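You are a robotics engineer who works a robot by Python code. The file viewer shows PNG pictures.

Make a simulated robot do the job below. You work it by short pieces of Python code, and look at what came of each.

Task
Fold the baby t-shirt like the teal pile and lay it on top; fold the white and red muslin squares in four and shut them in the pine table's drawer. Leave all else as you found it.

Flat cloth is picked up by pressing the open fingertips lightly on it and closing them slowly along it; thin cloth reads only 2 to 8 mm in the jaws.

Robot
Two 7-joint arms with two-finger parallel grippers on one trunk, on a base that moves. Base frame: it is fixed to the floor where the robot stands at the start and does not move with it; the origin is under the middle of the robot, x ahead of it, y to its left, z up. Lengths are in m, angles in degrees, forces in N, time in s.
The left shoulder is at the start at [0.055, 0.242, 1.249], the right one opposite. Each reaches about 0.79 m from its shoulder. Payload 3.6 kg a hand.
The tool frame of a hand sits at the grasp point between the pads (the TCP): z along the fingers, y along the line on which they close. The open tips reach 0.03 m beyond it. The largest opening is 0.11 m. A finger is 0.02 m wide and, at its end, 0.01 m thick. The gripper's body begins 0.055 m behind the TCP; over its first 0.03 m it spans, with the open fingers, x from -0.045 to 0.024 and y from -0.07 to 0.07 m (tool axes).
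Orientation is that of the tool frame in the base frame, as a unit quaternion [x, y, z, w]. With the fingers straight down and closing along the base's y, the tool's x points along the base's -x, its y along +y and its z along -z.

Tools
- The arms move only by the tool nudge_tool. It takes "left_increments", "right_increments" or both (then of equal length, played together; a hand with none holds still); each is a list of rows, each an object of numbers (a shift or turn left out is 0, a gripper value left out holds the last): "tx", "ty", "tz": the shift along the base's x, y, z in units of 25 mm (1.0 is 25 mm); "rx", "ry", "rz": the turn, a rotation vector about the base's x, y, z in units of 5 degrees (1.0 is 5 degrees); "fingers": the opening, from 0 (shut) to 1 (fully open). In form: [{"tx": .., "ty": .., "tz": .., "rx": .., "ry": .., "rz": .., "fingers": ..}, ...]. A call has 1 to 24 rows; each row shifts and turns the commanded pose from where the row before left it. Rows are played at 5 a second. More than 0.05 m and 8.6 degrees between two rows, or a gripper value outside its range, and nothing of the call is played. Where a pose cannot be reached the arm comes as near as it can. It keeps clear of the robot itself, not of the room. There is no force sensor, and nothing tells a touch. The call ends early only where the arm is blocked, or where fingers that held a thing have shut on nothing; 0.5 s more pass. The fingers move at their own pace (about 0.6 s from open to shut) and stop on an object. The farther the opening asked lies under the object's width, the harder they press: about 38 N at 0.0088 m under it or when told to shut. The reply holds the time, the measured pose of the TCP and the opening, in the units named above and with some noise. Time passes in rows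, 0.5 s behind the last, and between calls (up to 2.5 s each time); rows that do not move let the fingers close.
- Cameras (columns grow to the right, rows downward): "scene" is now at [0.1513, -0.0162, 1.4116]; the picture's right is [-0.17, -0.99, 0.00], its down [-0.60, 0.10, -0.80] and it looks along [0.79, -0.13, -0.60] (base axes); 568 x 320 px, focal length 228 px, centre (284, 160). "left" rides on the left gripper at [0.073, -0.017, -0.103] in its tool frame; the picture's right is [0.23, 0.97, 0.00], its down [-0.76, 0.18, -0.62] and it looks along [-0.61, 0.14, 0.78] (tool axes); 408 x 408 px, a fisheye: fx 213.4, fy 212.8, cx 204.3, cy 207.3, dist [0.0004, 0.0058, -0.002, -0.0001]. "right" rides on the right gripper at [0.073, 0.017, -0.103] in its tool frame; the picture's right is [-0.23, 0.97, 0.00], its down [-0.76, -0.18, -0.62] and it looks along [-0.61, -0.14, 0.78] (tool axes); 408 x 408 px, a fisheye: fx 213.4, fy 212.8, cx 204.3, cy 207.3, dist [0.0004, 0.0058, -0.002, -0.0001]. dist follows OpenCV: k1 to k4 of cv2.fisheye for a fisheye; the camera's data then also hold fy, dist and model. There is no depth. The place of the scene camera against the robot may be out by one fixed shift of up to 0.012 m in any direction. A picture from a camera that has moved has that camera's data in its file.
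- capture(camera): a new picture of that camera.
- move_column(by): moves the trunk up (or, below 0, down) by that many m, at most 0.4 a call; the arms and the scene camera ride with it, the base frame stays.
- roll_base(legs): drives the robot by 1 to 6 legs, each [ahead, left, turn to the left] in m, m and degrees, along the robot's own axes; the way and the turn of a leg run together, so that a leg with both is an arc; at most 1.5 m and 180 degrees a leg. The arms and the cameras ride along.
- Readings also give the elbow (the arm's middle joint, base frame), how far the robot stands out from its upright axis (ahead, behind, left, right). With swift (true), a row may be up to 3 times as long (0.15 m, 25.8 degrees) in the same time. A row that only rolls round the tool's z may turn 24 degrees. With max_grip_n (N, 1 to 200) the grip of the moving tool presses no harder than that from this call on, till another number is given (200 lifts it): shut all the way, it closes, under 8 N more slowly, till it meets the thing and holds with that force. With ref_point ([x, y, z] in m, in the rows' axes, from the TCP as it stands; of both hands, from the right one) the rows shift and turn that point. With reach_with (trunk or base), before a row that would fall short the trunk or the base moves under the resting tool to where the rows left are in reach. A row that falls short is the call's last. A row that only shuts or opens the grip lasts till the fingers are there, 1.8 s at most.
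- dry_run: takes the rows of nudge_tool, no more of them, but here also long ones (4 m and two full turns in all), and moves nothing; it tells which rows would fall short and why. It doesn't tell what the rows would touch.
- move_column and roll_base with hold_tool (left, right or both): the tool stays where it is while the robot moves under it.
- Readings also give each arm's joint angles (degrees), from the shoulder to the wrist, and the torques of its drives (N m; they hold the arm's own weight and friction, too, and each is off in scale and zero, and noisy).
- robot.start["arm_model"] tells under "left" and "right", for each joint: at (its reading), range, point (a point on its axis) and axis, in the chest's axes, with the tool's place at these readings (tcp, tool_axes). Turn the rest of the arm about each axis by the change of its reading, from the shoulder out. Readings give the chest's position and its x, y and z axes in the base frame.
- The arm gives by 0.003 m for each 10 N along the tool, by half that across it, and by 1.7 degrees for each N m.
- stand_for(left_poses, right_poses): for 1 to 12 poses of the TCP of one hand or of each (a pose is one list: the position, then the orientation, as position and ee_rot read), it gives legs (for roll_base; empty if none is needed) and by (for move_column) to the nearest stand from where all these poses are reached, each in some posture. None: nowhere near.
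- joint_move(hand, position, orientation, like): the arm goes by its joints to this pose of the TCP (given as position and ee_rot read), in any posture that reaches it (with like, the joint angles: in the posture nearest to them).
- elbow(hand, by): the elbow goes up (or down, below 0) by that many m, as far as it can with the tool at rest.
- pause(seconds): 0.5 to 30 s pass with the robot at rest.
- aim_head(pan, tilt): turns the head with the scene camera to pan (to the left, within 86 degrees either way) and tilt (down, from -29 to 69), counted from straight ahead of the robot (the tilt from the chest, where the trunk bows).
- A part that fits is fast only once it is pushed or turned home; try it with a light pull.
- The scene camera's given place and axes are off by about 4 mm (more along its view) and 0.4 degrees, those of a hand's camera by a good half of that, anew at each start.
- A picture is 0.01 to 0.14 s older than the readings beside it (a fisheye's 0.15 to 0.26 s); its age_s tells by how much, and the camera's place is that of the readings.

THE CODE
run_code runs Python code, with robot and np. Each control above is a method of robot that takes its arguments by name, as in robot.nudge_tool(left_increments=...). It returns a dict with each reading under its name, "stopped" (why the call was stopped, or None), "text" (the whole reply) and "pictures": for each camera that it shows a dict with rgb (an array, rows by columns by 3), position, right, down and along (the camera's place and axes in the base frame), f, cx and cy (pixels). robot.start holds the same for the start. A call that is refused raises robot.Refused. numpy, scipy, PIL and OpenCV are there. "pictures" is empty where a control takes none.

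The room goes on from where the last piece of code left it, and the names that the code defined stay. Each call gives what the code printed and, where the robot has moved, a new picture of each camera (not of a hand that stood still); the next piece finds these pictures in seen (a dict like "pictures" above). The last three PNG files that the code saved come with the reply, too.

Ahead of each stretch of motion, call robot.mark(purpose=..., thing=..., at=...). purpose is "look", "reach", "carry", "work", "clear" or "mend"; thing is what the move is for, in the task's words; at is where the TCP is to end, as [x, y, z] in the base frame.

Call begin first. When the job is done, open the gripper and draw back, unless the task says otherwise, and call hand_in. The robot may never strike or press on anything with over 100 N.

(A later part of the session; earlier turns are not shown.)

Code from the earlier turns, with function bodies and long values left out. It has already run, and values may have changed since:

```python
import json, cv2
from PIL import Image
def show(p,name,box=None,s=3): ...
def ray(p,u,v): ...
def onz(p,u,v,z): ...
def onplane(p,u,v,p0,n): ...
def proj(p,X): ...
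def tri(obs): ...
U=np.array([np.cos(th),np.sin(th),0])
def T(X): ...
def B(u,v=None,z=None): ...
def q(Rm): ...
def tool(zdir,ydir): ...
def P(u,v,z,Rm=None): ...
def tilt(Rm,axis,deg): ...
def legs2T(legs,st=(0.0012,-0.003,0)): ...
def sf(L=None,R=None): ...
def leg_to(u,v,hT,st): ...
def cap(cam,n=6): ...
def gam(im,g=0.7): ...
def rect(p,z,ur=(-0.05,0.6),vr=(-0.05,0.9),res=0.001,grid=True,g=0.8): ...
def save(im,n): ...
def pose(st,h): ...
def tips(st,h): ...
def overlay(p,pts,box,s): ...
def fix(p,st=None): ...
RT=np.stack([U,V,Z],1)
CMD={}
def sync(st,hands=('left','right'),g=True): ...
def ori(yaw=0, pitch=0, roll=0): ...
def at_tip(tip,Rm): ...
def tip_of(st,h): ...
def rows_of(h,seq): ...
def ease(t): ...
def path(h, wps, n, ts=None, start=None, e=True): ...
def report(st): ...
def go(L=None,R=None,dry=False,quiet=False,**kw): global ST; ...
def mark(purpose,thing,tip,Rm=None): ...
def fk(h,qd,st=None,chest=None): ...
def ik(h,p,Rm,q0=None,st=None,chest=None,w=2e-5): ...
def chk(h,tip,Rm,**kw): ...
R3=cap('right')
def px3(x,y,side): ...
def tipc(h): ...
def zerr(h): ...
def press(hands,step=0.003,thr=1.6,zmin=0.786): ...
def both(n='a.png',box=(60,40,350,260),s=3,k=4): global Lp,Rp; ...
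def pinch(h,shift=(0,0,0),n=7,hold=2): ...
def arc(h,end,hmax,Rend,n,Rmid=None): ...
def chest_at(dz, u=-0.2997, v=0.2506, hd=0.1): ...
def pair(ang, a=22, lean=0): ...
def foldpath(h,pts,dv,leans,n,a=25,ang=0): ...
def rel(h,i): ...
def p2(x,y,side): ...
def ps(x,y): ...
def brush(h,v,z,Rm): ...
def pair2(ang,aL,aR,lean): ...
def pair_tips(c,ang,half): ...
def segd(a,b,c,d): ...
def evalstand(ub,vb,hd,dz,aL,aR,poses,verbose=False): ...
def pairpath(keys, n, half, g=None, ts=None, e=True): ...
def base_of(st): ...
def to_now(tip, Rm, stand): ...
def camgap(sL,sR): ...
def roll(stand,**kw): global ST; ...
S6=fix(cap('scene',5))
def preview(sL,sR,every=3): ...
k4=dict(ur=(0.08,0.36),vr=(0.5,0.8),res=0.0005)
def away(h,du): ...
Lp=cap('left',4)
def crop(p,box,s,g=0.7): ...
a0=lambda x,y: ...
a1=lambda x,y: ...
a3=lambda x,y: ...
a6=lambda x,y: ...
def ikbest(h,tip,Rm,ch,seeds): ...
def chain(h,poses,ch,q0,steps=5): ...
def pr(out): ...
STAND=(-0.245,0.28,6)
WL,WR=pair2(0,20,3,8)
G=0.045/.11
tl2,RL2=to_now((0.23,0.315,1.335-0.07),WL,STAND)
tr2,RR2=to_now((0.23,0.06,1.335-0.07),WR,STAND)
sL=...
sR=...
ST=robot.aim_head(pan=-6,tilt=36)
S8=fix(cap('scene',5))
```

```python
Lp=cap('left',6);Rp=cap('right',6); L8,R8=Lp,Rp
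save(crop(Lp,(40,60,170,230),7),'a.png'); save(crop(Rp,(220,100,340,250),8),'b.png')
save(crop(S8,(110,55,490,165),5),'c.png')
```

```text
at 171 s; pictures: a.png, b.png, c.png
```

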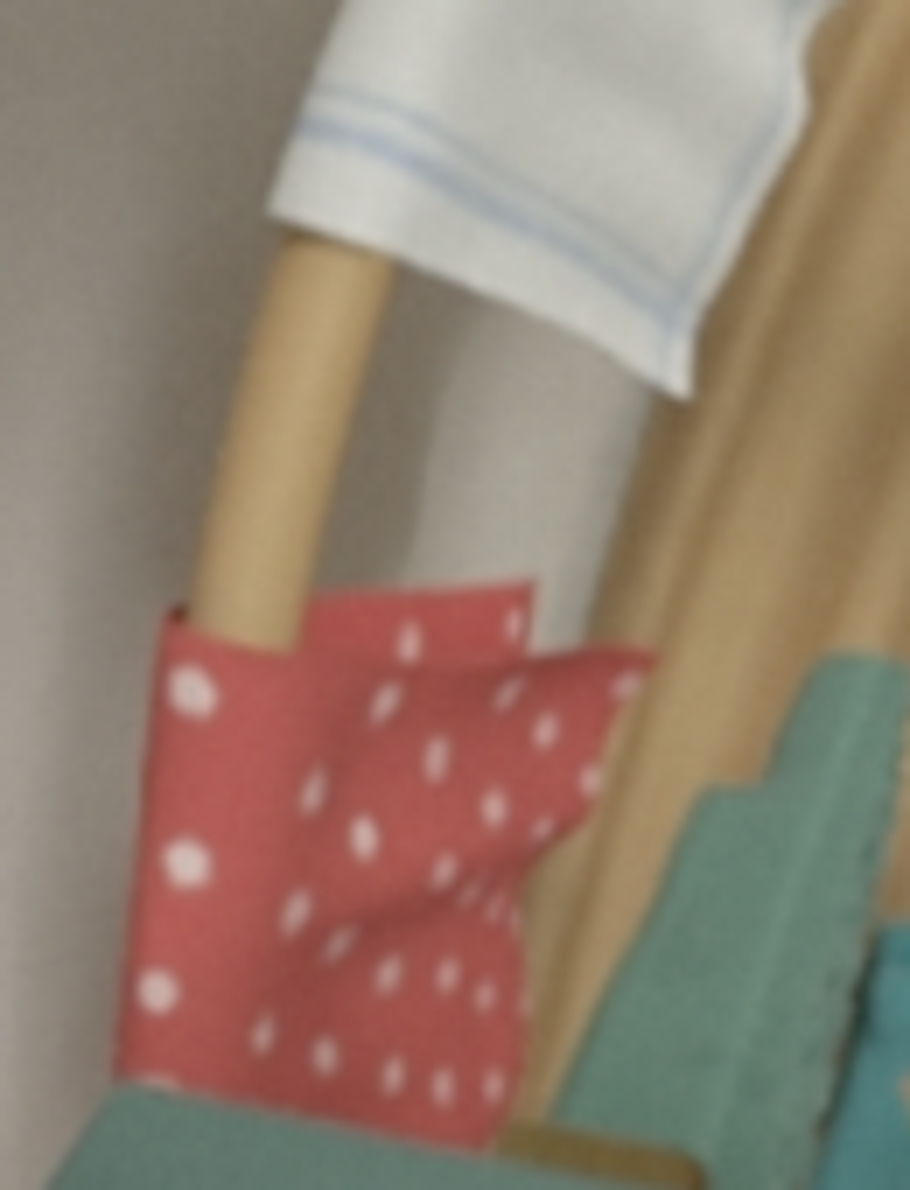

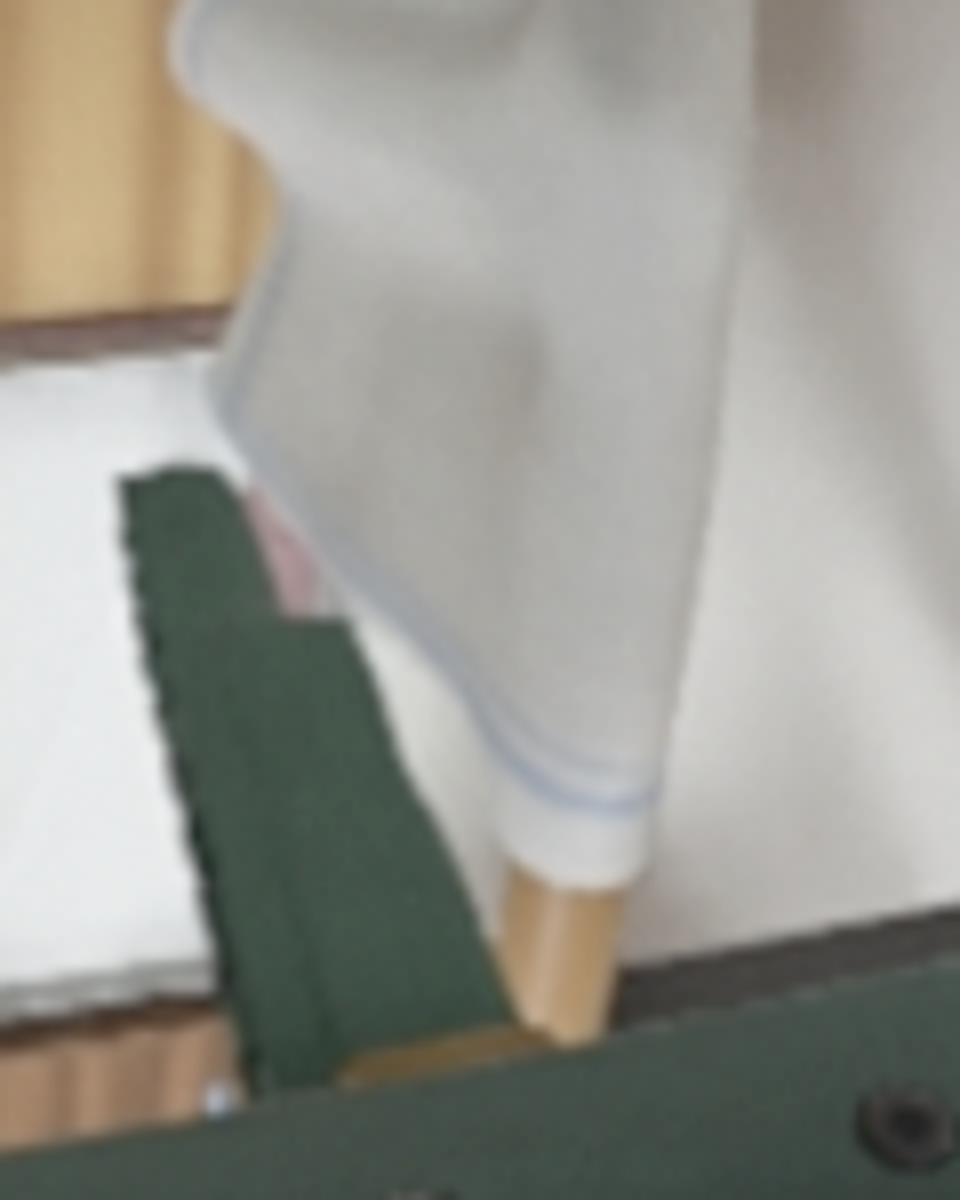

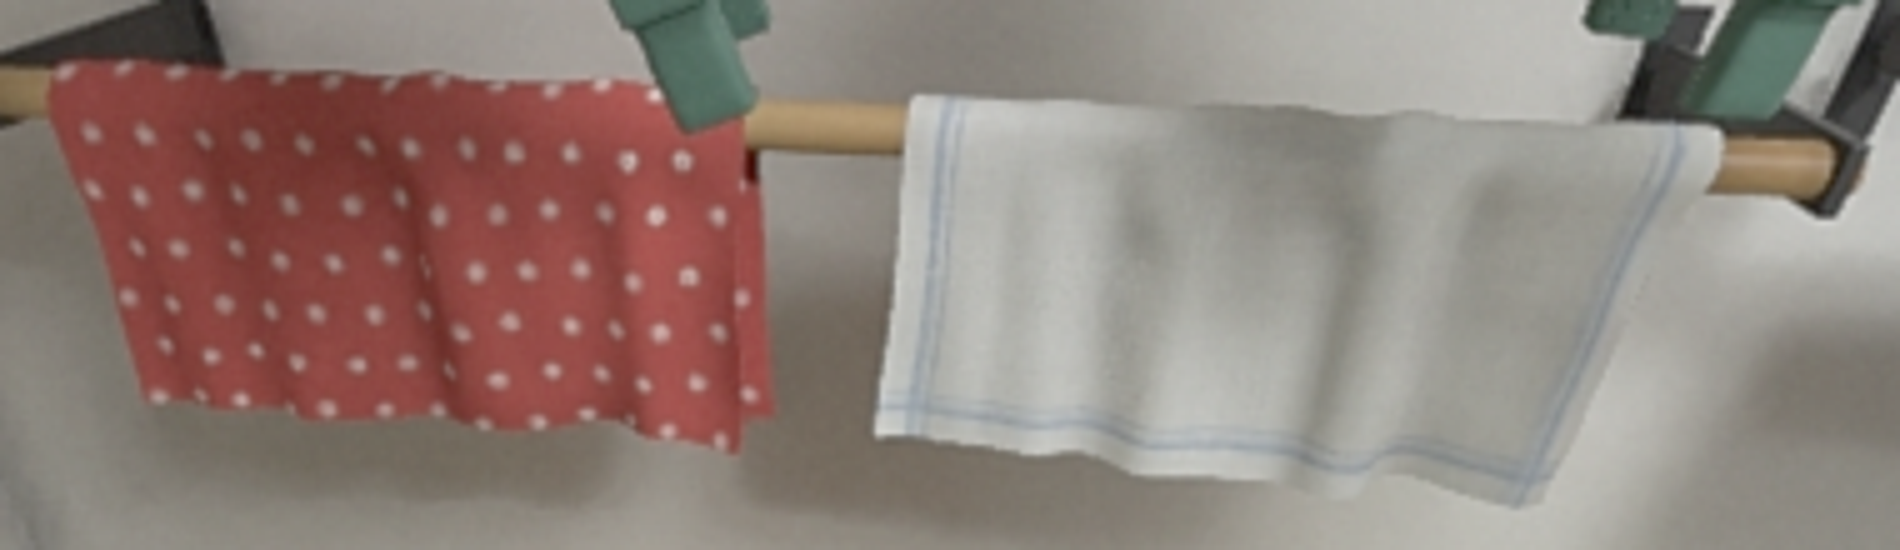

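```python
l8=lambda x,y:(L8,40+x/7,60+y/7); r8=lambda x,y:(R8,220+x/8,100+y/8); s8=lambda x,y:(S8,110+x/5,55+y/5)
F={'rail at red R':[l8(244,640),s8(745,126)],'rail at white L':[l8(340,243),s8(906,130)],'rail at white R':[r8(567,882),s8(1716,167)],
   'red front BR':[l8(660,652),s8(740,456)],'red back BR':[l8(537,577),s8(776,415)],'white front BL':[l8(692,402),s8(875,435)],
   'dot':[l8(192,692),s8(655,93)]}
for k,o in F.items():
    X,e=tri(o); print(k,T(X),np.round(e,1))
for n,o in {'red L at rail':s8(50,95),'red R':s8(745,126),'white L':s8(906,130),'white R':s8(1716,167),'bracket':s8(1840,175)}.items():
    print(n,T(onplane(*o,B(0.35,0,0),U)))
for n,o in {'red BL':s8(146,403),'white BR':s8(1522,507),'white BRb':s8(1545,495)}.items():
    print(n,T(onplane(*o,B(0.34,0,0),U)),T(onplane(*o,B(0.365,0,0),U)))
print('dia',np.linalg.norm(B(0.35,0.37,1.275)-L8['position'])*np.linalg.norm(ray(*l8(226,420))[1]-ray(*l8(343,450))[1]))
```

```text
rail at red R [0.364  0.3996 1.2753] [1.7 1. ]
rail at white L [0.3653 0.3333 1.2756] [1.2 0.7]
rail at white R [0.3555 0.0286 1.2787] [3.2 2.8]
red front BR [0.3418 0.4061 1.1297] [0.8 0.6]
red back BR [0.3809 0.397  1.1297] [1.  0.7]
white front BL [0.3486 0.3436 1.1418] [1.  0.7]
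dot [0.3609 0.4206 1.2878] [10.4  6. ]
red L at rail [0.35   0.6929 1.2808]
red R [0.35   0.3942 1.2796]
white L [0.35   0.3304 1.2805]
white R [0.35   0.0357 1.2789]
bracket [ 0.35   -0.0063  1.2778]
red BL [0.34   0.7001 1.1372] [0.365  0.7238 1.1211]
white BR [0.34   0.0592 1.1334] [0.365  0.0462 1.1172]
white BRb [0.34   0.052  1.1403] [0.365  0.0386 1.1245]
dia 0.020151334967683864
at 171 s; pictures: none, as the robot has not moved
```

```python
RU,RZ=0.363,1.276
for aL,aR,ln in ((-35,20,10),(-35,20,15),(-35,20,20),(-25,20,20)):
    RL,RR=pair2(0,aL,aR,ln)
    sL=path('left',[((0.29,0.60,1.36),None,None),((RU-0.01,0.68,1.32),RL,None),((RU,0.69,1.268),RL,None),((RU-0.015,0.69,1.31),RL,None)],12)
    sR=path('right',[((0.29,0.33,1.36),None,None),((RU-0.01,0.41,1.32),RR,None),((RU,0.418,1.268),RR,None),((RU-0.015,0.418,1.31),RR,None)],12)
    print(aL,aR,ln); go(sL,sR,dry=True); preview(sL,sR,12)
```

```text
-35 20 10
dry: left hand would fall short: row 5, 6, 7, 8, 9, 10, 11, 12 (row 5: the arm is stretched; short by 0.028 m and 2.0 degrees; the last pose is in reach with the trunk moved by 0.2 m; with reach_with the robot looks for a place from which the rows are in reach)
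right hand would fall short: row 8, 9 (row 8: the arm is stretched; short by 0.025 m and 3.0 degrees; another posture of the arm reaches the last pose; with reach_with the robot looks for a place from which the rows are in reach) | max step [(62, np.float64(12.4)), (48, np.float64(7.2))]
11 L e13 elb [0.03 0.54 1.37] wr [0.3  0.56 1.48] q [ 121   -4 -125   11 -124  116 -134] R e0 elb [0.09 0.2  1.39] wr [0.31 0.34 1.51] q [ 124  -11 -100   13  -97  114  -87]
-35 20 15
dry: left hand would fall short: row 5, 6, 7, 8, 9, 10 (row 5: the arm is stretched; short by 0.028 m and 2.0 degrees; the last pose is in reach with the trunk moved by 0.05 m; with reach_with the robot looks for a place from which the rows are in reach) | max step [(62, np.float64(12.5)), (47, np.float64(7.6))]
11 L e2 elb [0.03 0.54 1.37] wr [0.3  0.56 1.48] q [ 121   -4 -125   11 -122  113 -129] R e0 elb [0.11 0.14 1.4 ] wr [0.29 0.34 1.51] q [125  -1 -96  37 -99 102 -71]
-35 20 20
dry: left hand would fall short: row 5, 6, 7, 8, 9 (row 5: the arm is stretched; short by 0.028 m and 2.0 degrees; another posture of the arm reaches the last pose; with reach_with the robot looks for a place from which the rows are in reach) | max step [(62, np.float64(12.5)), (44, np.float64(8.1))]
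11 L e0 elb [0.01 0.59 1.41] wr [0.29 0.56 1.48] q [ 128    6 -124   35 -120  107 -111] R e0 elb [0.12 0.12 1.4 ] wr [0.28 0.34 1.5 ] q [ 125    3  -94   47 -102   97  -63]
-25 20 20
dry: left hand would fall short: row 5, 6, 7, 8, 9 (row 5: the arm is stretched; short by 0.019 m and 0.0 degrees; another posture of the arm reaches the last pose; with reach_with the robot looks for a place from which the rows are in reach) | max step [(57, np.float64(11.5)), (44, np.float64(8.1))]
11 L e0 elb [0.01 0.6  1.4 ] wr [0.28 0.6  1.5 ] q [ 127    8 -120   30 -114  107 -118] R e0 elb [0.12 0.12 1.4 ] wr [0.28 0.34 1.5 ] q [ 125    3  -94   47 -102   97  -63]
at 171 s; pictures: scene
```

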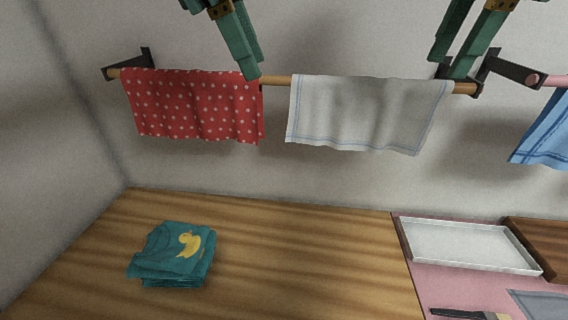

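```python
import inspect
S=fix(cap('scene',4)); save(np.array(Image.fromarray(gam(S['rgb'])).resize((1420,800),Image.BICUBIC)),'s.png')
both('a.png',(0,0,408,408),2,3)
report(ST)
```

```text
left tip [0.2131 0.3694 1.3352] err [0. 0. 0.] ang 0.2 gap 0.0454 elbow [-0.024   0.623   1.4349]
    q [131.6, 14.1, -91.0, 70.2, -86.7, 106.1, -69.4] tau [14.56, 2.54, 5.05, -3.05, 0.08, -0.18, 0.0]
right tip [0.246  0.1158 1.3351] err [0.0799 0.1167 0.    ] ang 0.0 gap 0.0429 elbow [ 0.053  -0.1091  1.4381]
    q [147.8, 44.4, -109.3, 87.9, -104.1, 128.6, -88.0] tau [10.42, -4.04, 5.87, -3.62, 0.04, 0.02, -0.24]
t 171.3 chest [-0.2188  0.2784  1.2537] stopped: None
at 171 s; pictures: s.png, a.png
```

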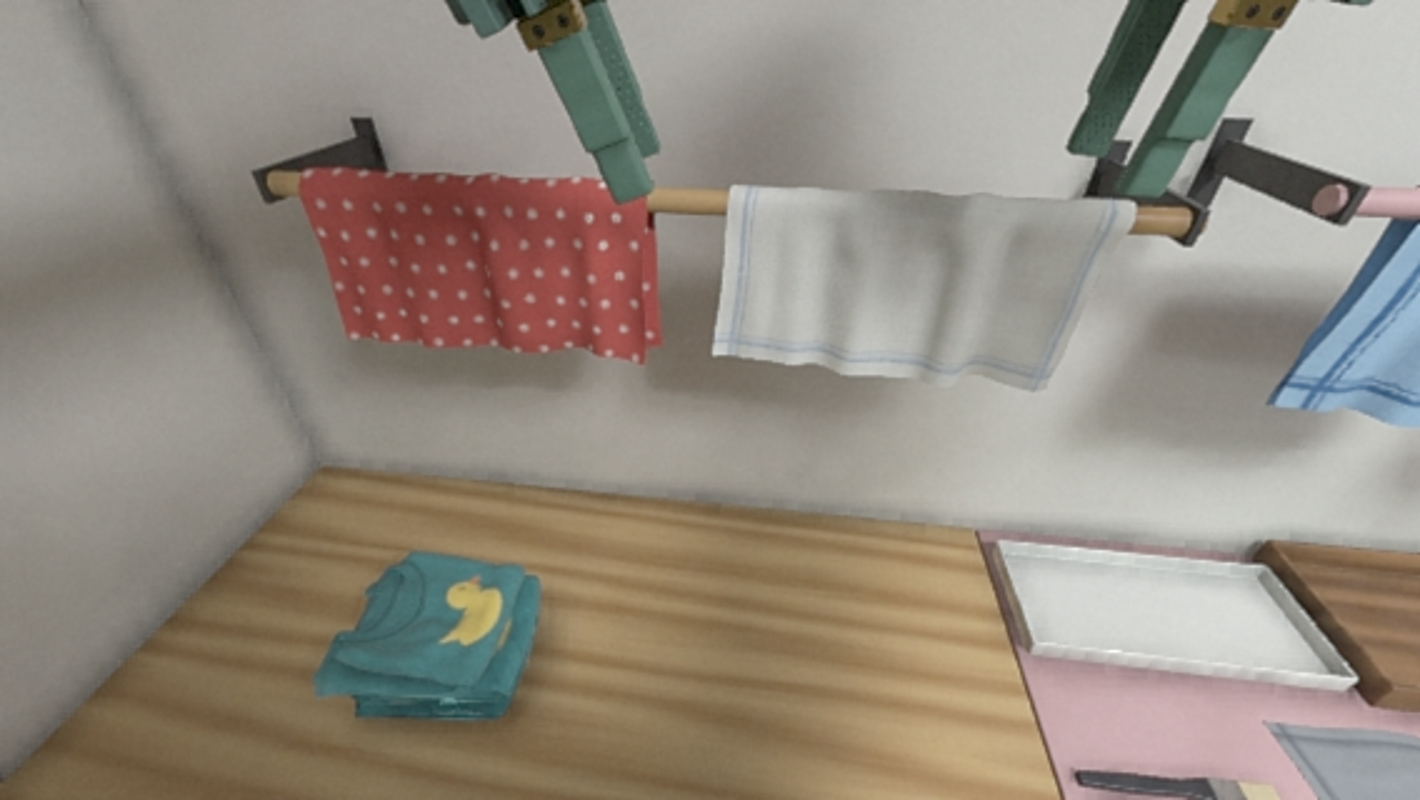

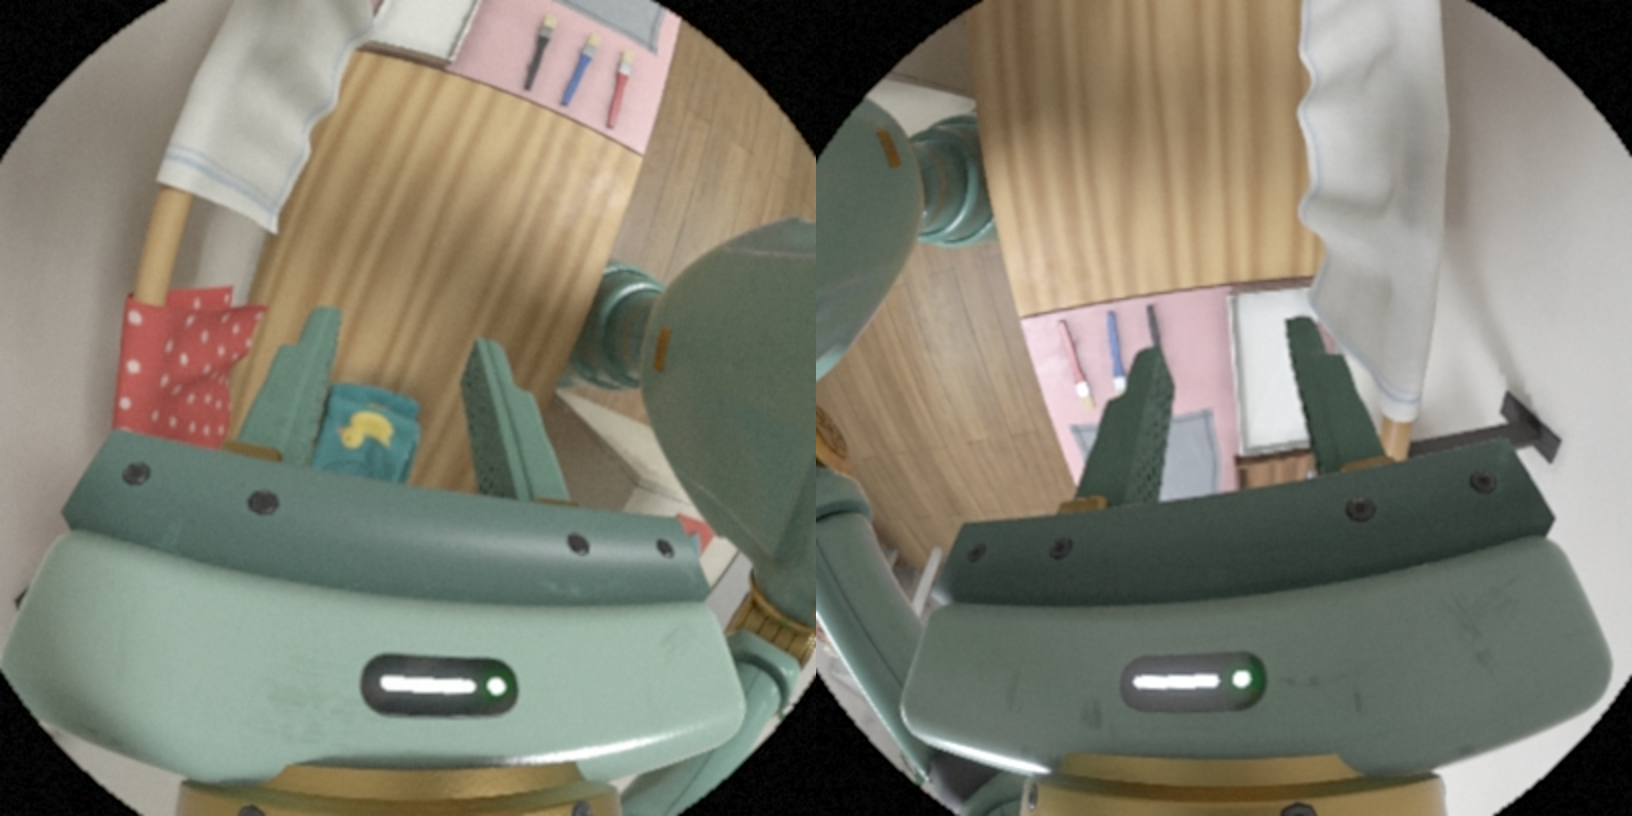

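```python
def dirT(Rm): return RT.T@Rm[:,2]
RLg,RRg=pair2(0,-25,18,20)
print(dirT(RLg),dirT(RRg))
gL=np.array([RU,0.688,RZ]); gR=np.array([RU,0.420,RZ])
preL=gL-0.035*dirT(RLg); preR=gR-0.035*dirT(RRg)
n=12
sL=path('left',[((0.275,0.56,1.325),pair2(2,-12,18,17)[0],None),(preL,RLg,0.42)],n)
sR=path('right',[((0.29,0.30,1.33),pair2(2,-12,12,17)[1],None),(preR,RRg,0.42)],n)
go(sL,sR,dry=True); preview(sL,sR,3); print(camgap(sL,sR))
s2L=path('left',[(gL+0.008*dirT(RLg),RLg,None)],3,start=sL[-1]); s2R=path('right',[(gR+0.008*dirT(RRg),RRg,None)],3,start=sR[-1])
go(sL+s2L,sR+s2R,dry=True)
```

```text
[ 0.31    0.4226 -0.8517] [ 0.3253  0.309  -0.8937]
dry: every row is in reach | max step [(34, np.float64(6.1)), (33, np.float64(2.4))]
2 L e0 elb [-0.04  0.63  1.45] wr [0.18 0.47 1.55] q [136  16 -99  68 -92 112 -80] R e0 elb [ 0.07 -0.08  1.44] wr [0.22 0.15 1.55] q [ 142   38 -103   86 -102  122  -77]
5 L e0 elb [-0.04  0.63  1.46] wr [0.2  0.5  1.54] q [ 139   15 -111   63 -101  114  -95] R e0 elb [ 0.1  -0.01  1.44] wr [0.22 0.23 1.54] q [ 136   27  -97   79 -102  112  -64]
8 L e0 elb [-0.02  0.62  1.44] wr [0.25 0.55 1.51] q [ 135   12 -120   50 -108  110 -105] R e0 elb [0.12 0.06 1.42] wr [0.25 0.3  1.52] q [ 129   14  -95   63 -104  103  -61]
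11 L e0 elb [0.01 0.59 1.4 ] wr [0.28 0.58 1.49] q [ 127    6 -123   30 -111  106 -116] R e0 elb [0.12 0.12 1.4 ] wr [0.28 0.34 1.5 ] q [ 125    3  -94   47 -104   99  -65]
[0.16 0.16 0.15 0.14 0.13 0.13 0.12 0.12 0.13 0.13 0.13 0.13]
dry: every row is in reach | max step [(34, np.float64(6.1)), (33, np.float64(2.4))]
at 171 s; pictures: scene
```

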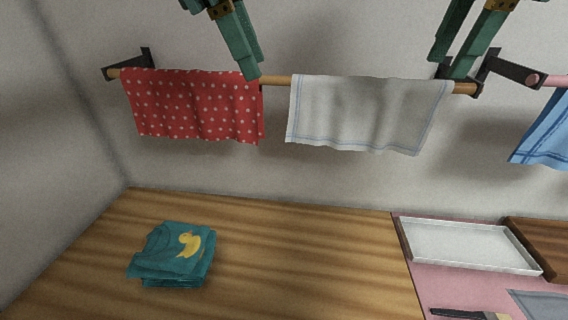

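```python
mark('reach','red muslin square',gL,RLg)
go(sL,sR)
S=fix(cap('scene',4)); save(np.array(Image.fromarray(gam(S['rgb'])).crop((60,0,360,170)).resize((1500,850),Image.BICUBIC)),'s.png')
both('a.png',(60,60,350,300),3,4)
```

```text
left tip [0.3519 0.6735 1.3062] err [-0.3581  0.2483  0.3427] ang 0.2 gap 0.0454 elbow [0.0075 0.5905 1.4049]
    q [127.6, 6.2, -123.0, 30.9, -110.6, 105.9, -115.1] tau [18.44, 1.32, 2.46, -3.51, -0.49, -0.52, 0.09]
right tip [0.3514 0.4094 1.308 ] err [-0.2206  0.1576  0.7094] ang 0.1 gap 0.0461 elbow [0.1198 0.121  1.405 ]
    q [125.0, 3.5, -94.4, 47.2, -103.6, 98.8, -64.4] tau [15.77, 2.34, 4.57, -2.4, 0.0, -0.29, -0.11]
t 174.3 chest [-0.2192  0.2784  1.2538] stopped: None
at 174 s; pictures: scene, right, left, s.png, a.png
```

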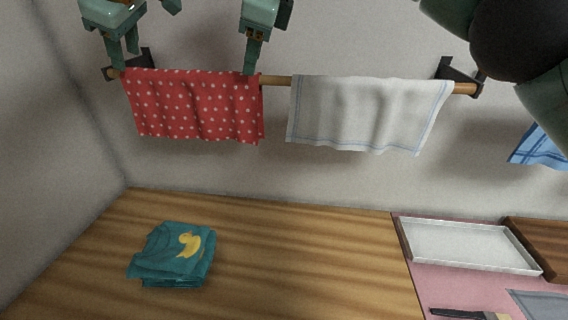

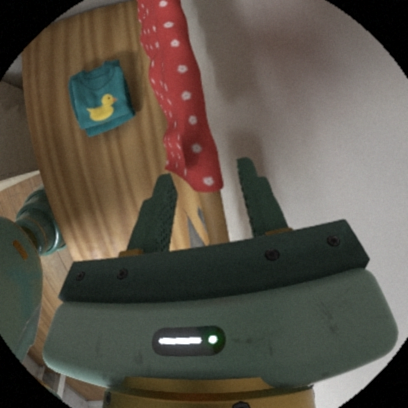

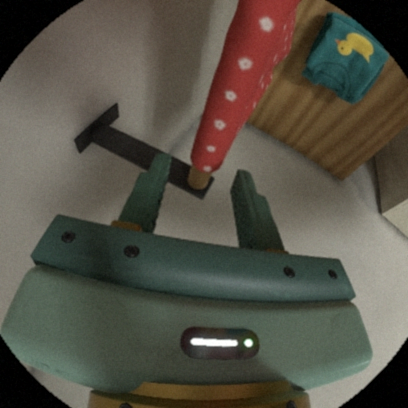

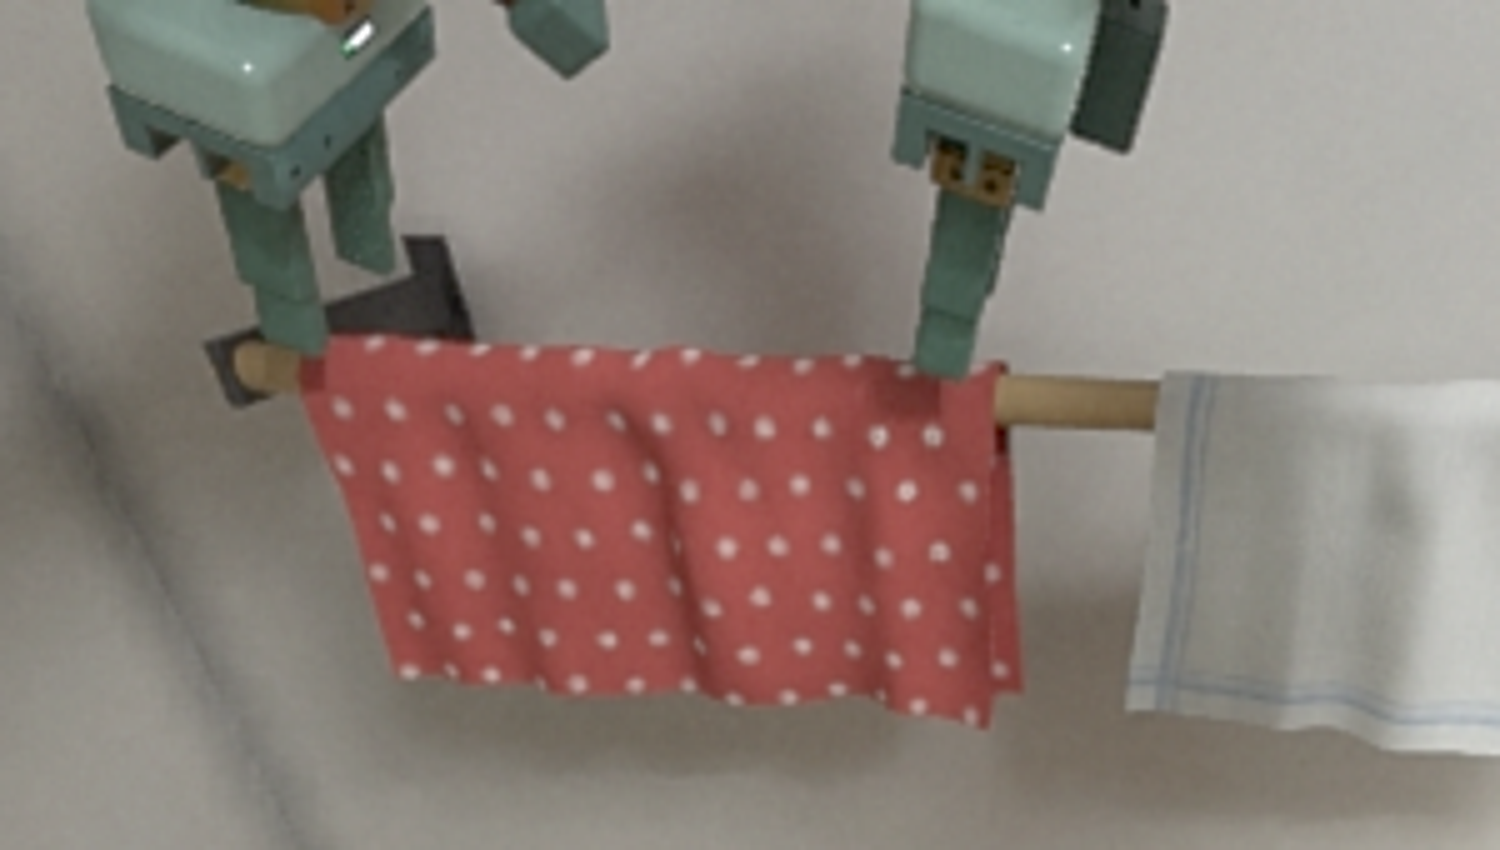

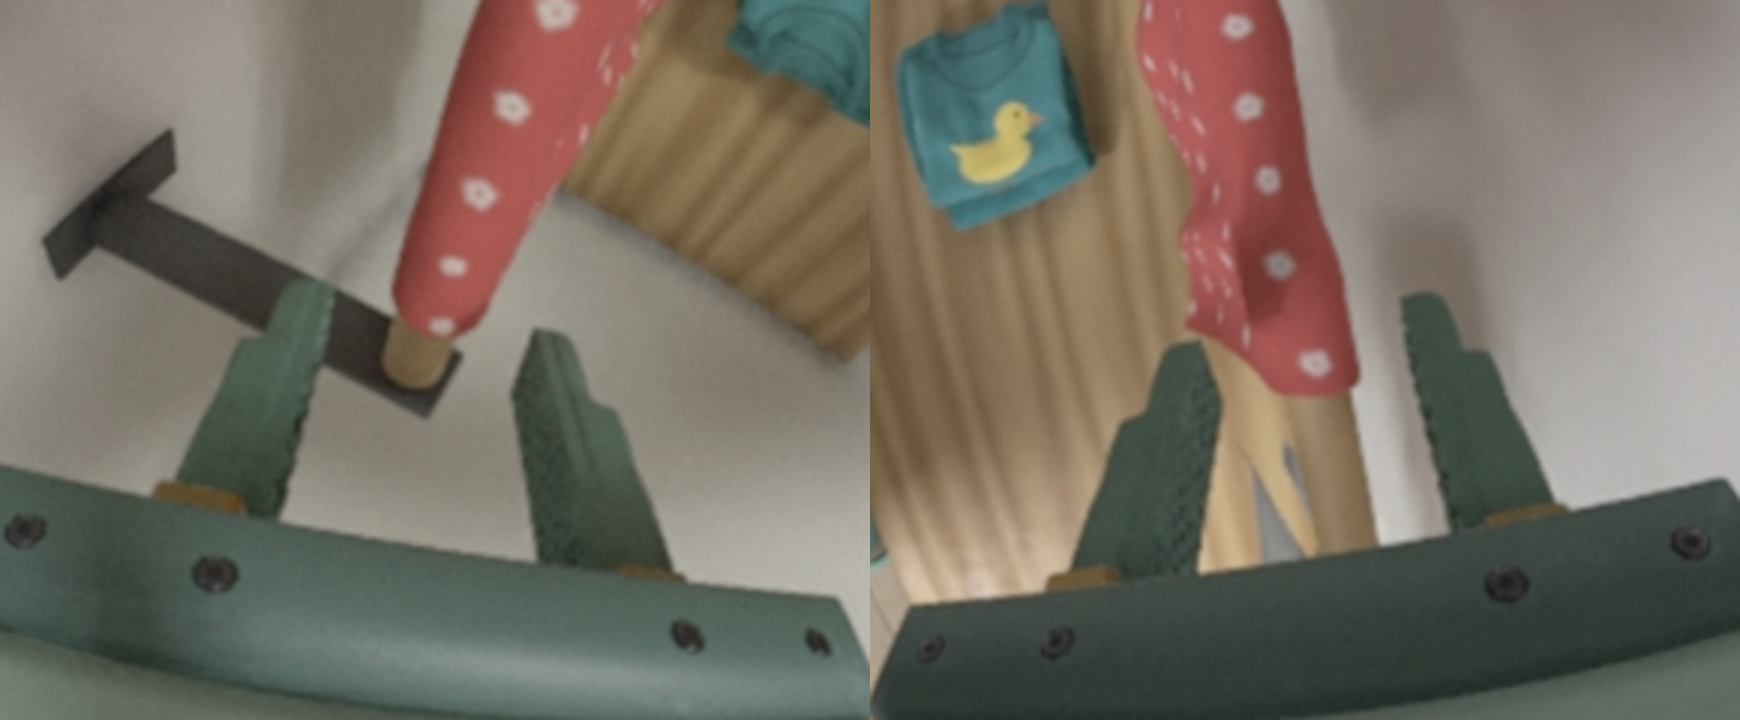

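```python
def overlay(p,pts,box,s,col=(0,255,255)):
    im=np.array(Image.fromarray(gam(p['rgb'])).crop(box).resize(((box[2]-box[0])*s,(box[3]-box[1])*s),Image.BICUBIC))
    for X,c,lab in pts:
        px=proj(p,np.array([B(*X)]))[0]; x=int((px[0]+0.5-box[0])*s); y=int((px[1]+0.5-box[1])*s)
        cv2.circle(im,(x,y),2,c,-1)
        if lab: cv2.putText(im,lab,(x+5,y),0,0.4,c,1)
    return im
def railpts(vs,ru=None,rz=None):
    ru=ru or RU; rz=rz or RZ; pts=[]
    for v in vs:
        for a in np.arange(0,360,30): pts.append(((ru+0.0105*np.cos(np.radians(a)),v,rz+0.0105*np.sin(np.radians(a))),(0,255,255),'%.2f'%v if a==0 else ''))
    return pts
box=(130,80,290,260)
a=overlay(Lp,railpts([0.65,0.68,0.70,0.72,0.76])+[(gL,(255,255,0),'g'),(tipc('left'),(0,255,0),'tip')],box,5)
b=overlay(Rp,railpts([0.36,0.38,0.40,0.42,0.46])+[(gR,(255,255,0),'g'),(tipc('right'),(0,255,0),'tip')],box,5)
save(np.hstack([a,b]),'a.png')
```

```text
at 174 s; pictures: a.png
```

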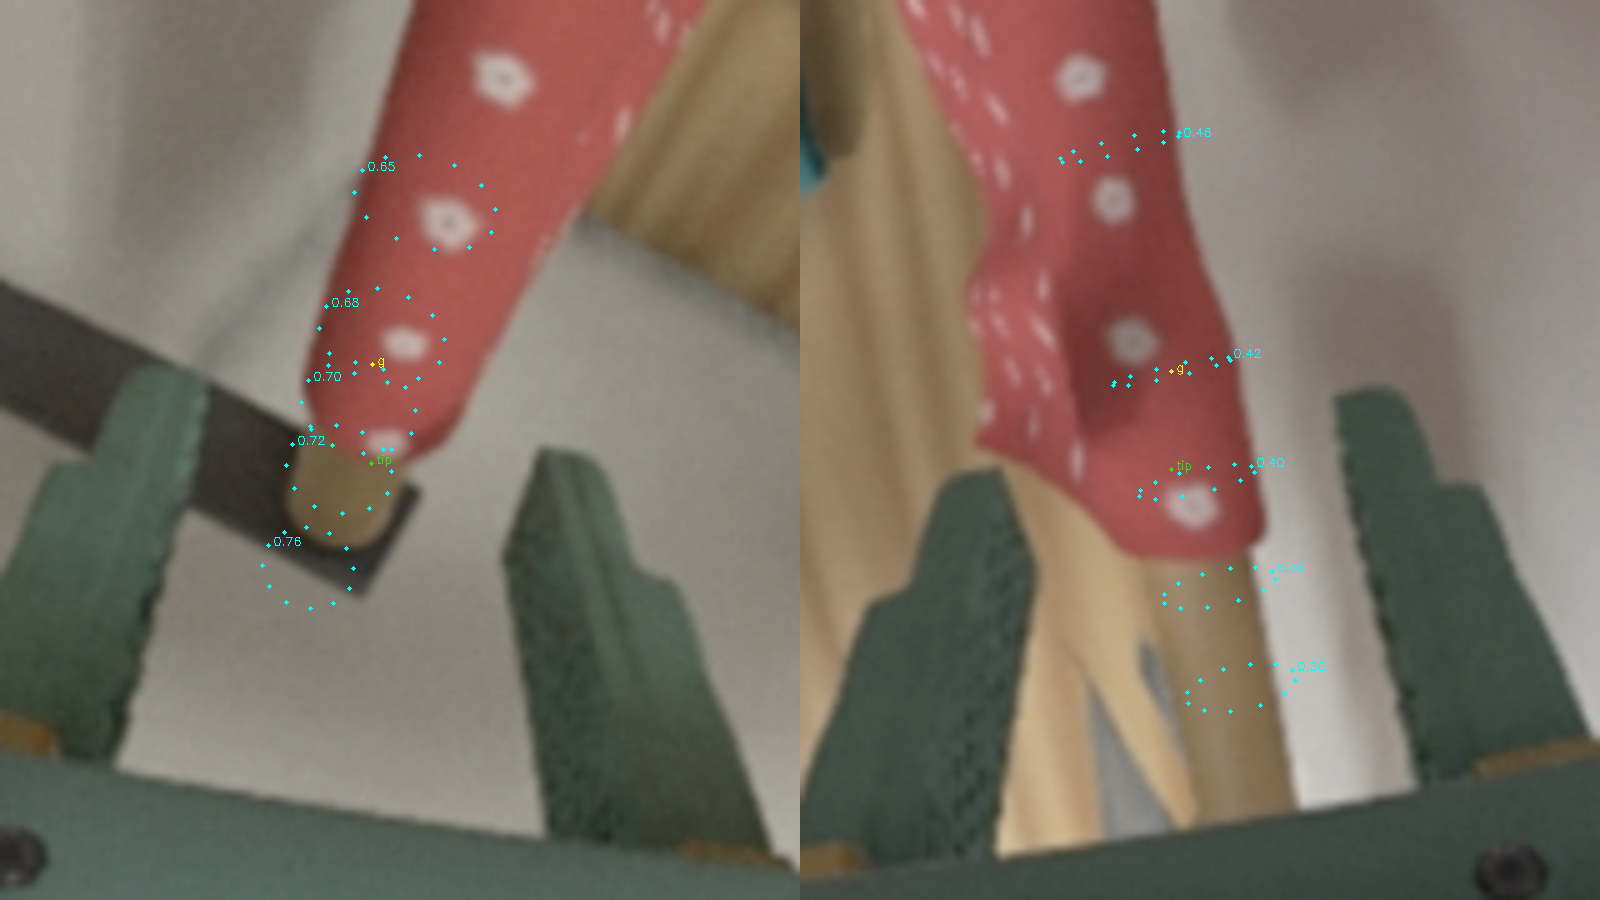

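```python
def fingerpts(h,st=None):
    st=st or ST; p,Rm=pose(st,h); g=st[h+'_finger_gap']; out=[]
    for sy in (-1,1):
        for dy in (0,0.01):
            for dx in (-0.01,0.01):
                out.append((T(p+Rm@np.array([dx,sy*(g/2+dy),0.03])),(0,255,0),''))
    return out
S=fix(cap('scene',6))
a=overlay(S,railpts([0.36,0.38,0.40,0.70,0.72])+fingerpts('left')+fingerpts('right'),(95,35,300,105),8)
save(a,'s.png')
```

```text
at 174 s; pictures: s.png
```

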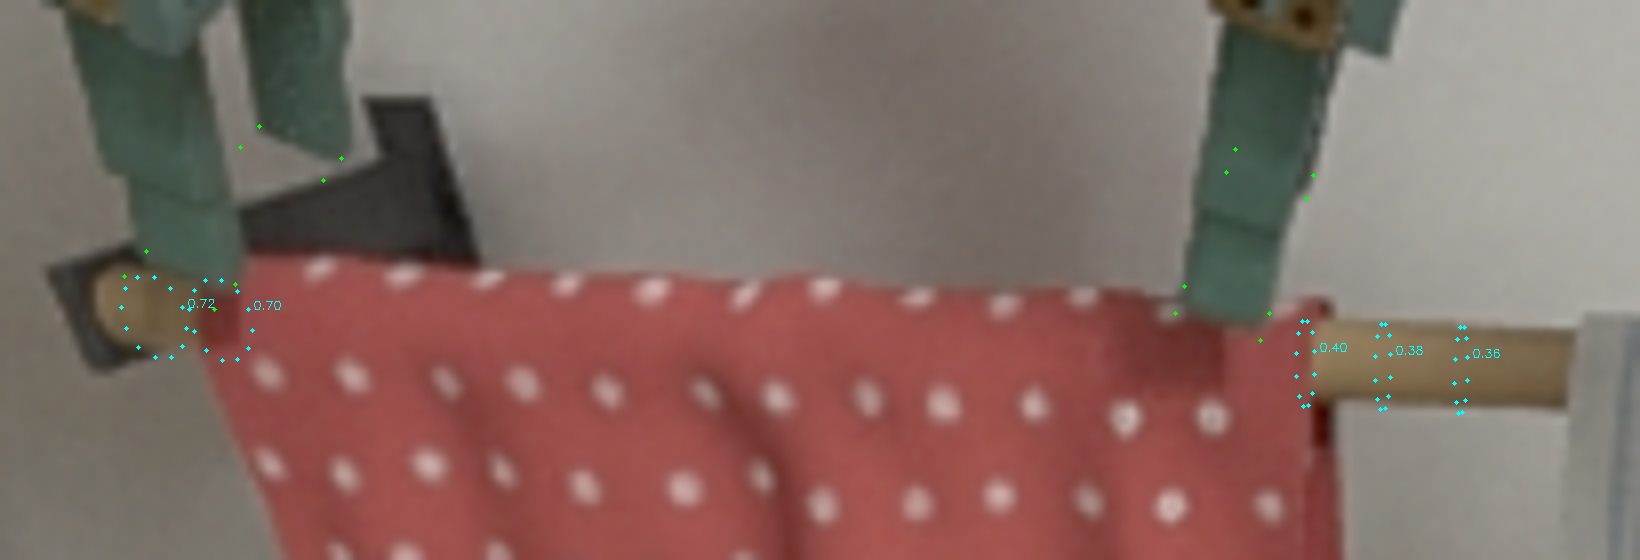

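```python
gL=np.array([0.362,0.682,1.277]); gR=np.array([0.3605,0.410,1.277])
sL=path('left',[(gL+0.008*dirT(RLg),RLg,None)],4); sR=path('right',[(gR+0.008*dirT(RRg),RRg,None)],4)
go(sL,sR,quiet=True)
print([ (h,np.round((T(ST[h+'_position'])-CMD[h][0])*1000,1)) for h in CMD])
go([(CMD['left'][0],RLg,0.0)],[(CMD['right'][0],RRg,0.0)],max_grip_n=6)
both('a.png',(120,100,300,260),5,4)
```

```text
[('left', array([-0.5,  0.4, -0.2])), ('right', array([-0.4,  0.1,  0.3]))]
left tip [0.3608 0.686  1.27  ] err [-3.5297  0.5735 -0.1363] ang 0.4 gap 0.0227 elbow [0.0138 0.6007 1.3879]
    q [124.1, 7.7, -122.4, 32.3, -110.8, 101.7, -112.0] tau [20.0, -0.54, 3.07, -3.87, -0.83, -1.77, 0.02]
right tip [0.3616 0.4131 1.2713] err [-1.5213  0.6075  1.4386] ang 0.1 gap 0.023 elbow [0.1305 0.1178 1.3861]
    q [121.1, 4.6, -94.6, 49.9, -104.5, 94.4, -61.4] tau [16.28, 1.46, 4.85, -1.9, 0.3, -0.05, -0.19]
t 177.9 chest [-0.2203  0.279   1.2536] stopped: None
at 178 s; pictures: scene, right, left, a.png
```

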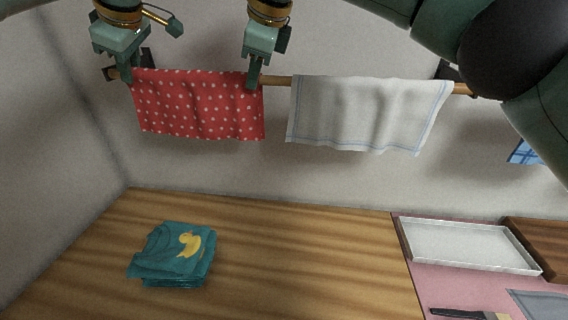

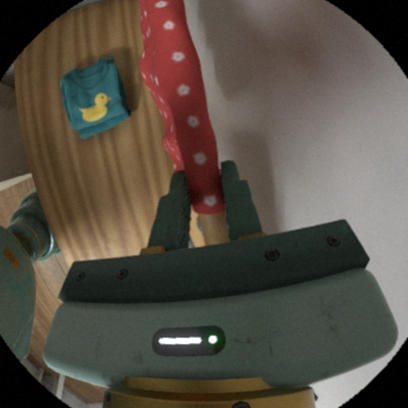

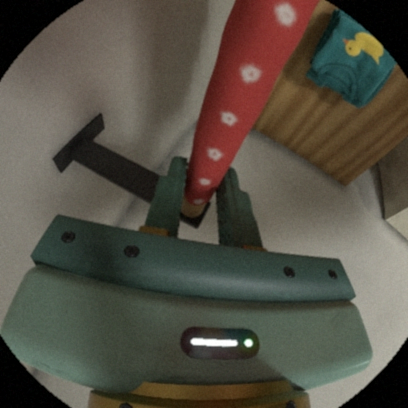

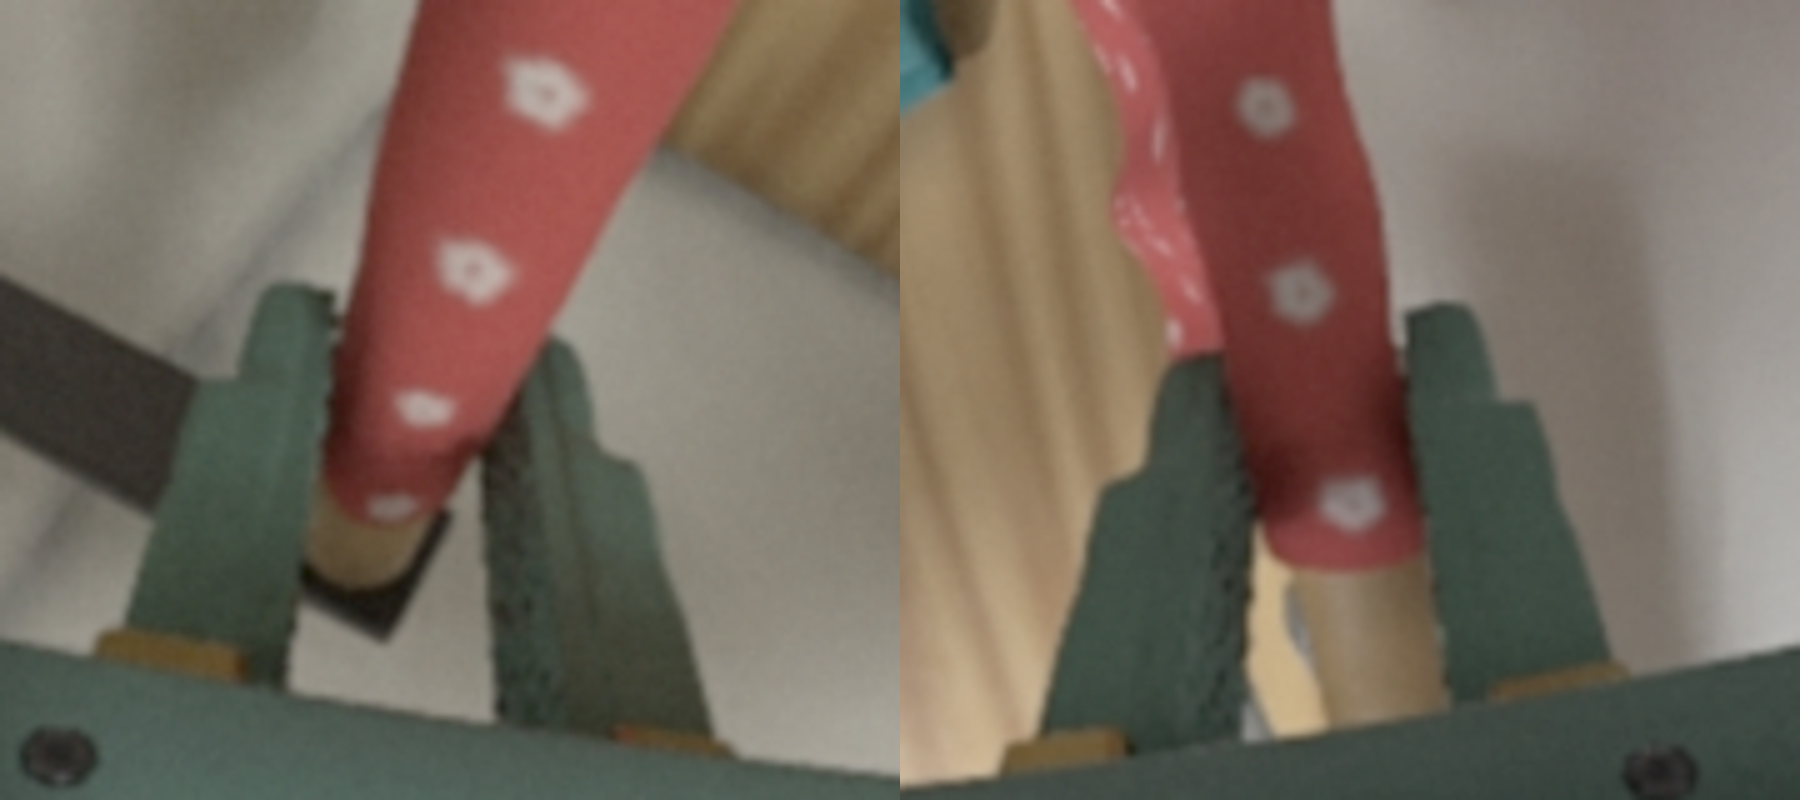

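```python
mark('work','red muslin square',gL-0.026*dirT(RLg),RLg)
gL=gL+[-0.004,0,0]; gR=gR+[-0.002,0,0]
n=14
sL=path('left',[(gL+0.004*dirT(RLg),None,0.0),(gL-0.026*dirT(RLg),None,0.0)],n,ts=[0.1,1],e=False)
sR=path('right',[(gR+0.004*dirT(RRg),None,0.0),(gR-0.026*dirT(RRg),None,0.0)],n,ts=[0.1,1],e=False)
go(sL,sR,max_grip_n=6)
both('a.png',(120,100,300,260),5,4)
S=fix(cap('scene',4)); save(np.array(Image.fromarray(gam(S['rgb'])).crop((60,0,360,170)).resize((1500,850),Image.BICUBIC)),'s.png')
```

```text
left tip [0.3492 0.6708 1.2998] err [-0.7903 -0.288   0.6076] ang 0.3 gap 0.0022 elbow [0.0028 0.5988 1.409 ]
    q [128.4, 7.9, -122.9, 35.8, -110.8, 105.0, -111.7] tau [17.52, 0.5, 2.27, -3.65, -0.39, -0.37, -0.01]
right tip [0.3501 0.4017 1.3006] err [ 0.2374 -0.2588  0.4528] ang 0.4 gap 0.0022 elbow [0.124  0.1087 1.403 ]
    q [124.6, 5.9, -94.5, 51.1, -103.5, 97.9, -62.7] tau [16.31, 2.12, 4.87, -2.91, -0.01, -0.29, -0.17]
t 182.3 chest [-0.2189  0.2788  1.2536] stopped: None
at 183 s; pictures: scene, right, left, a.png, s.png
```

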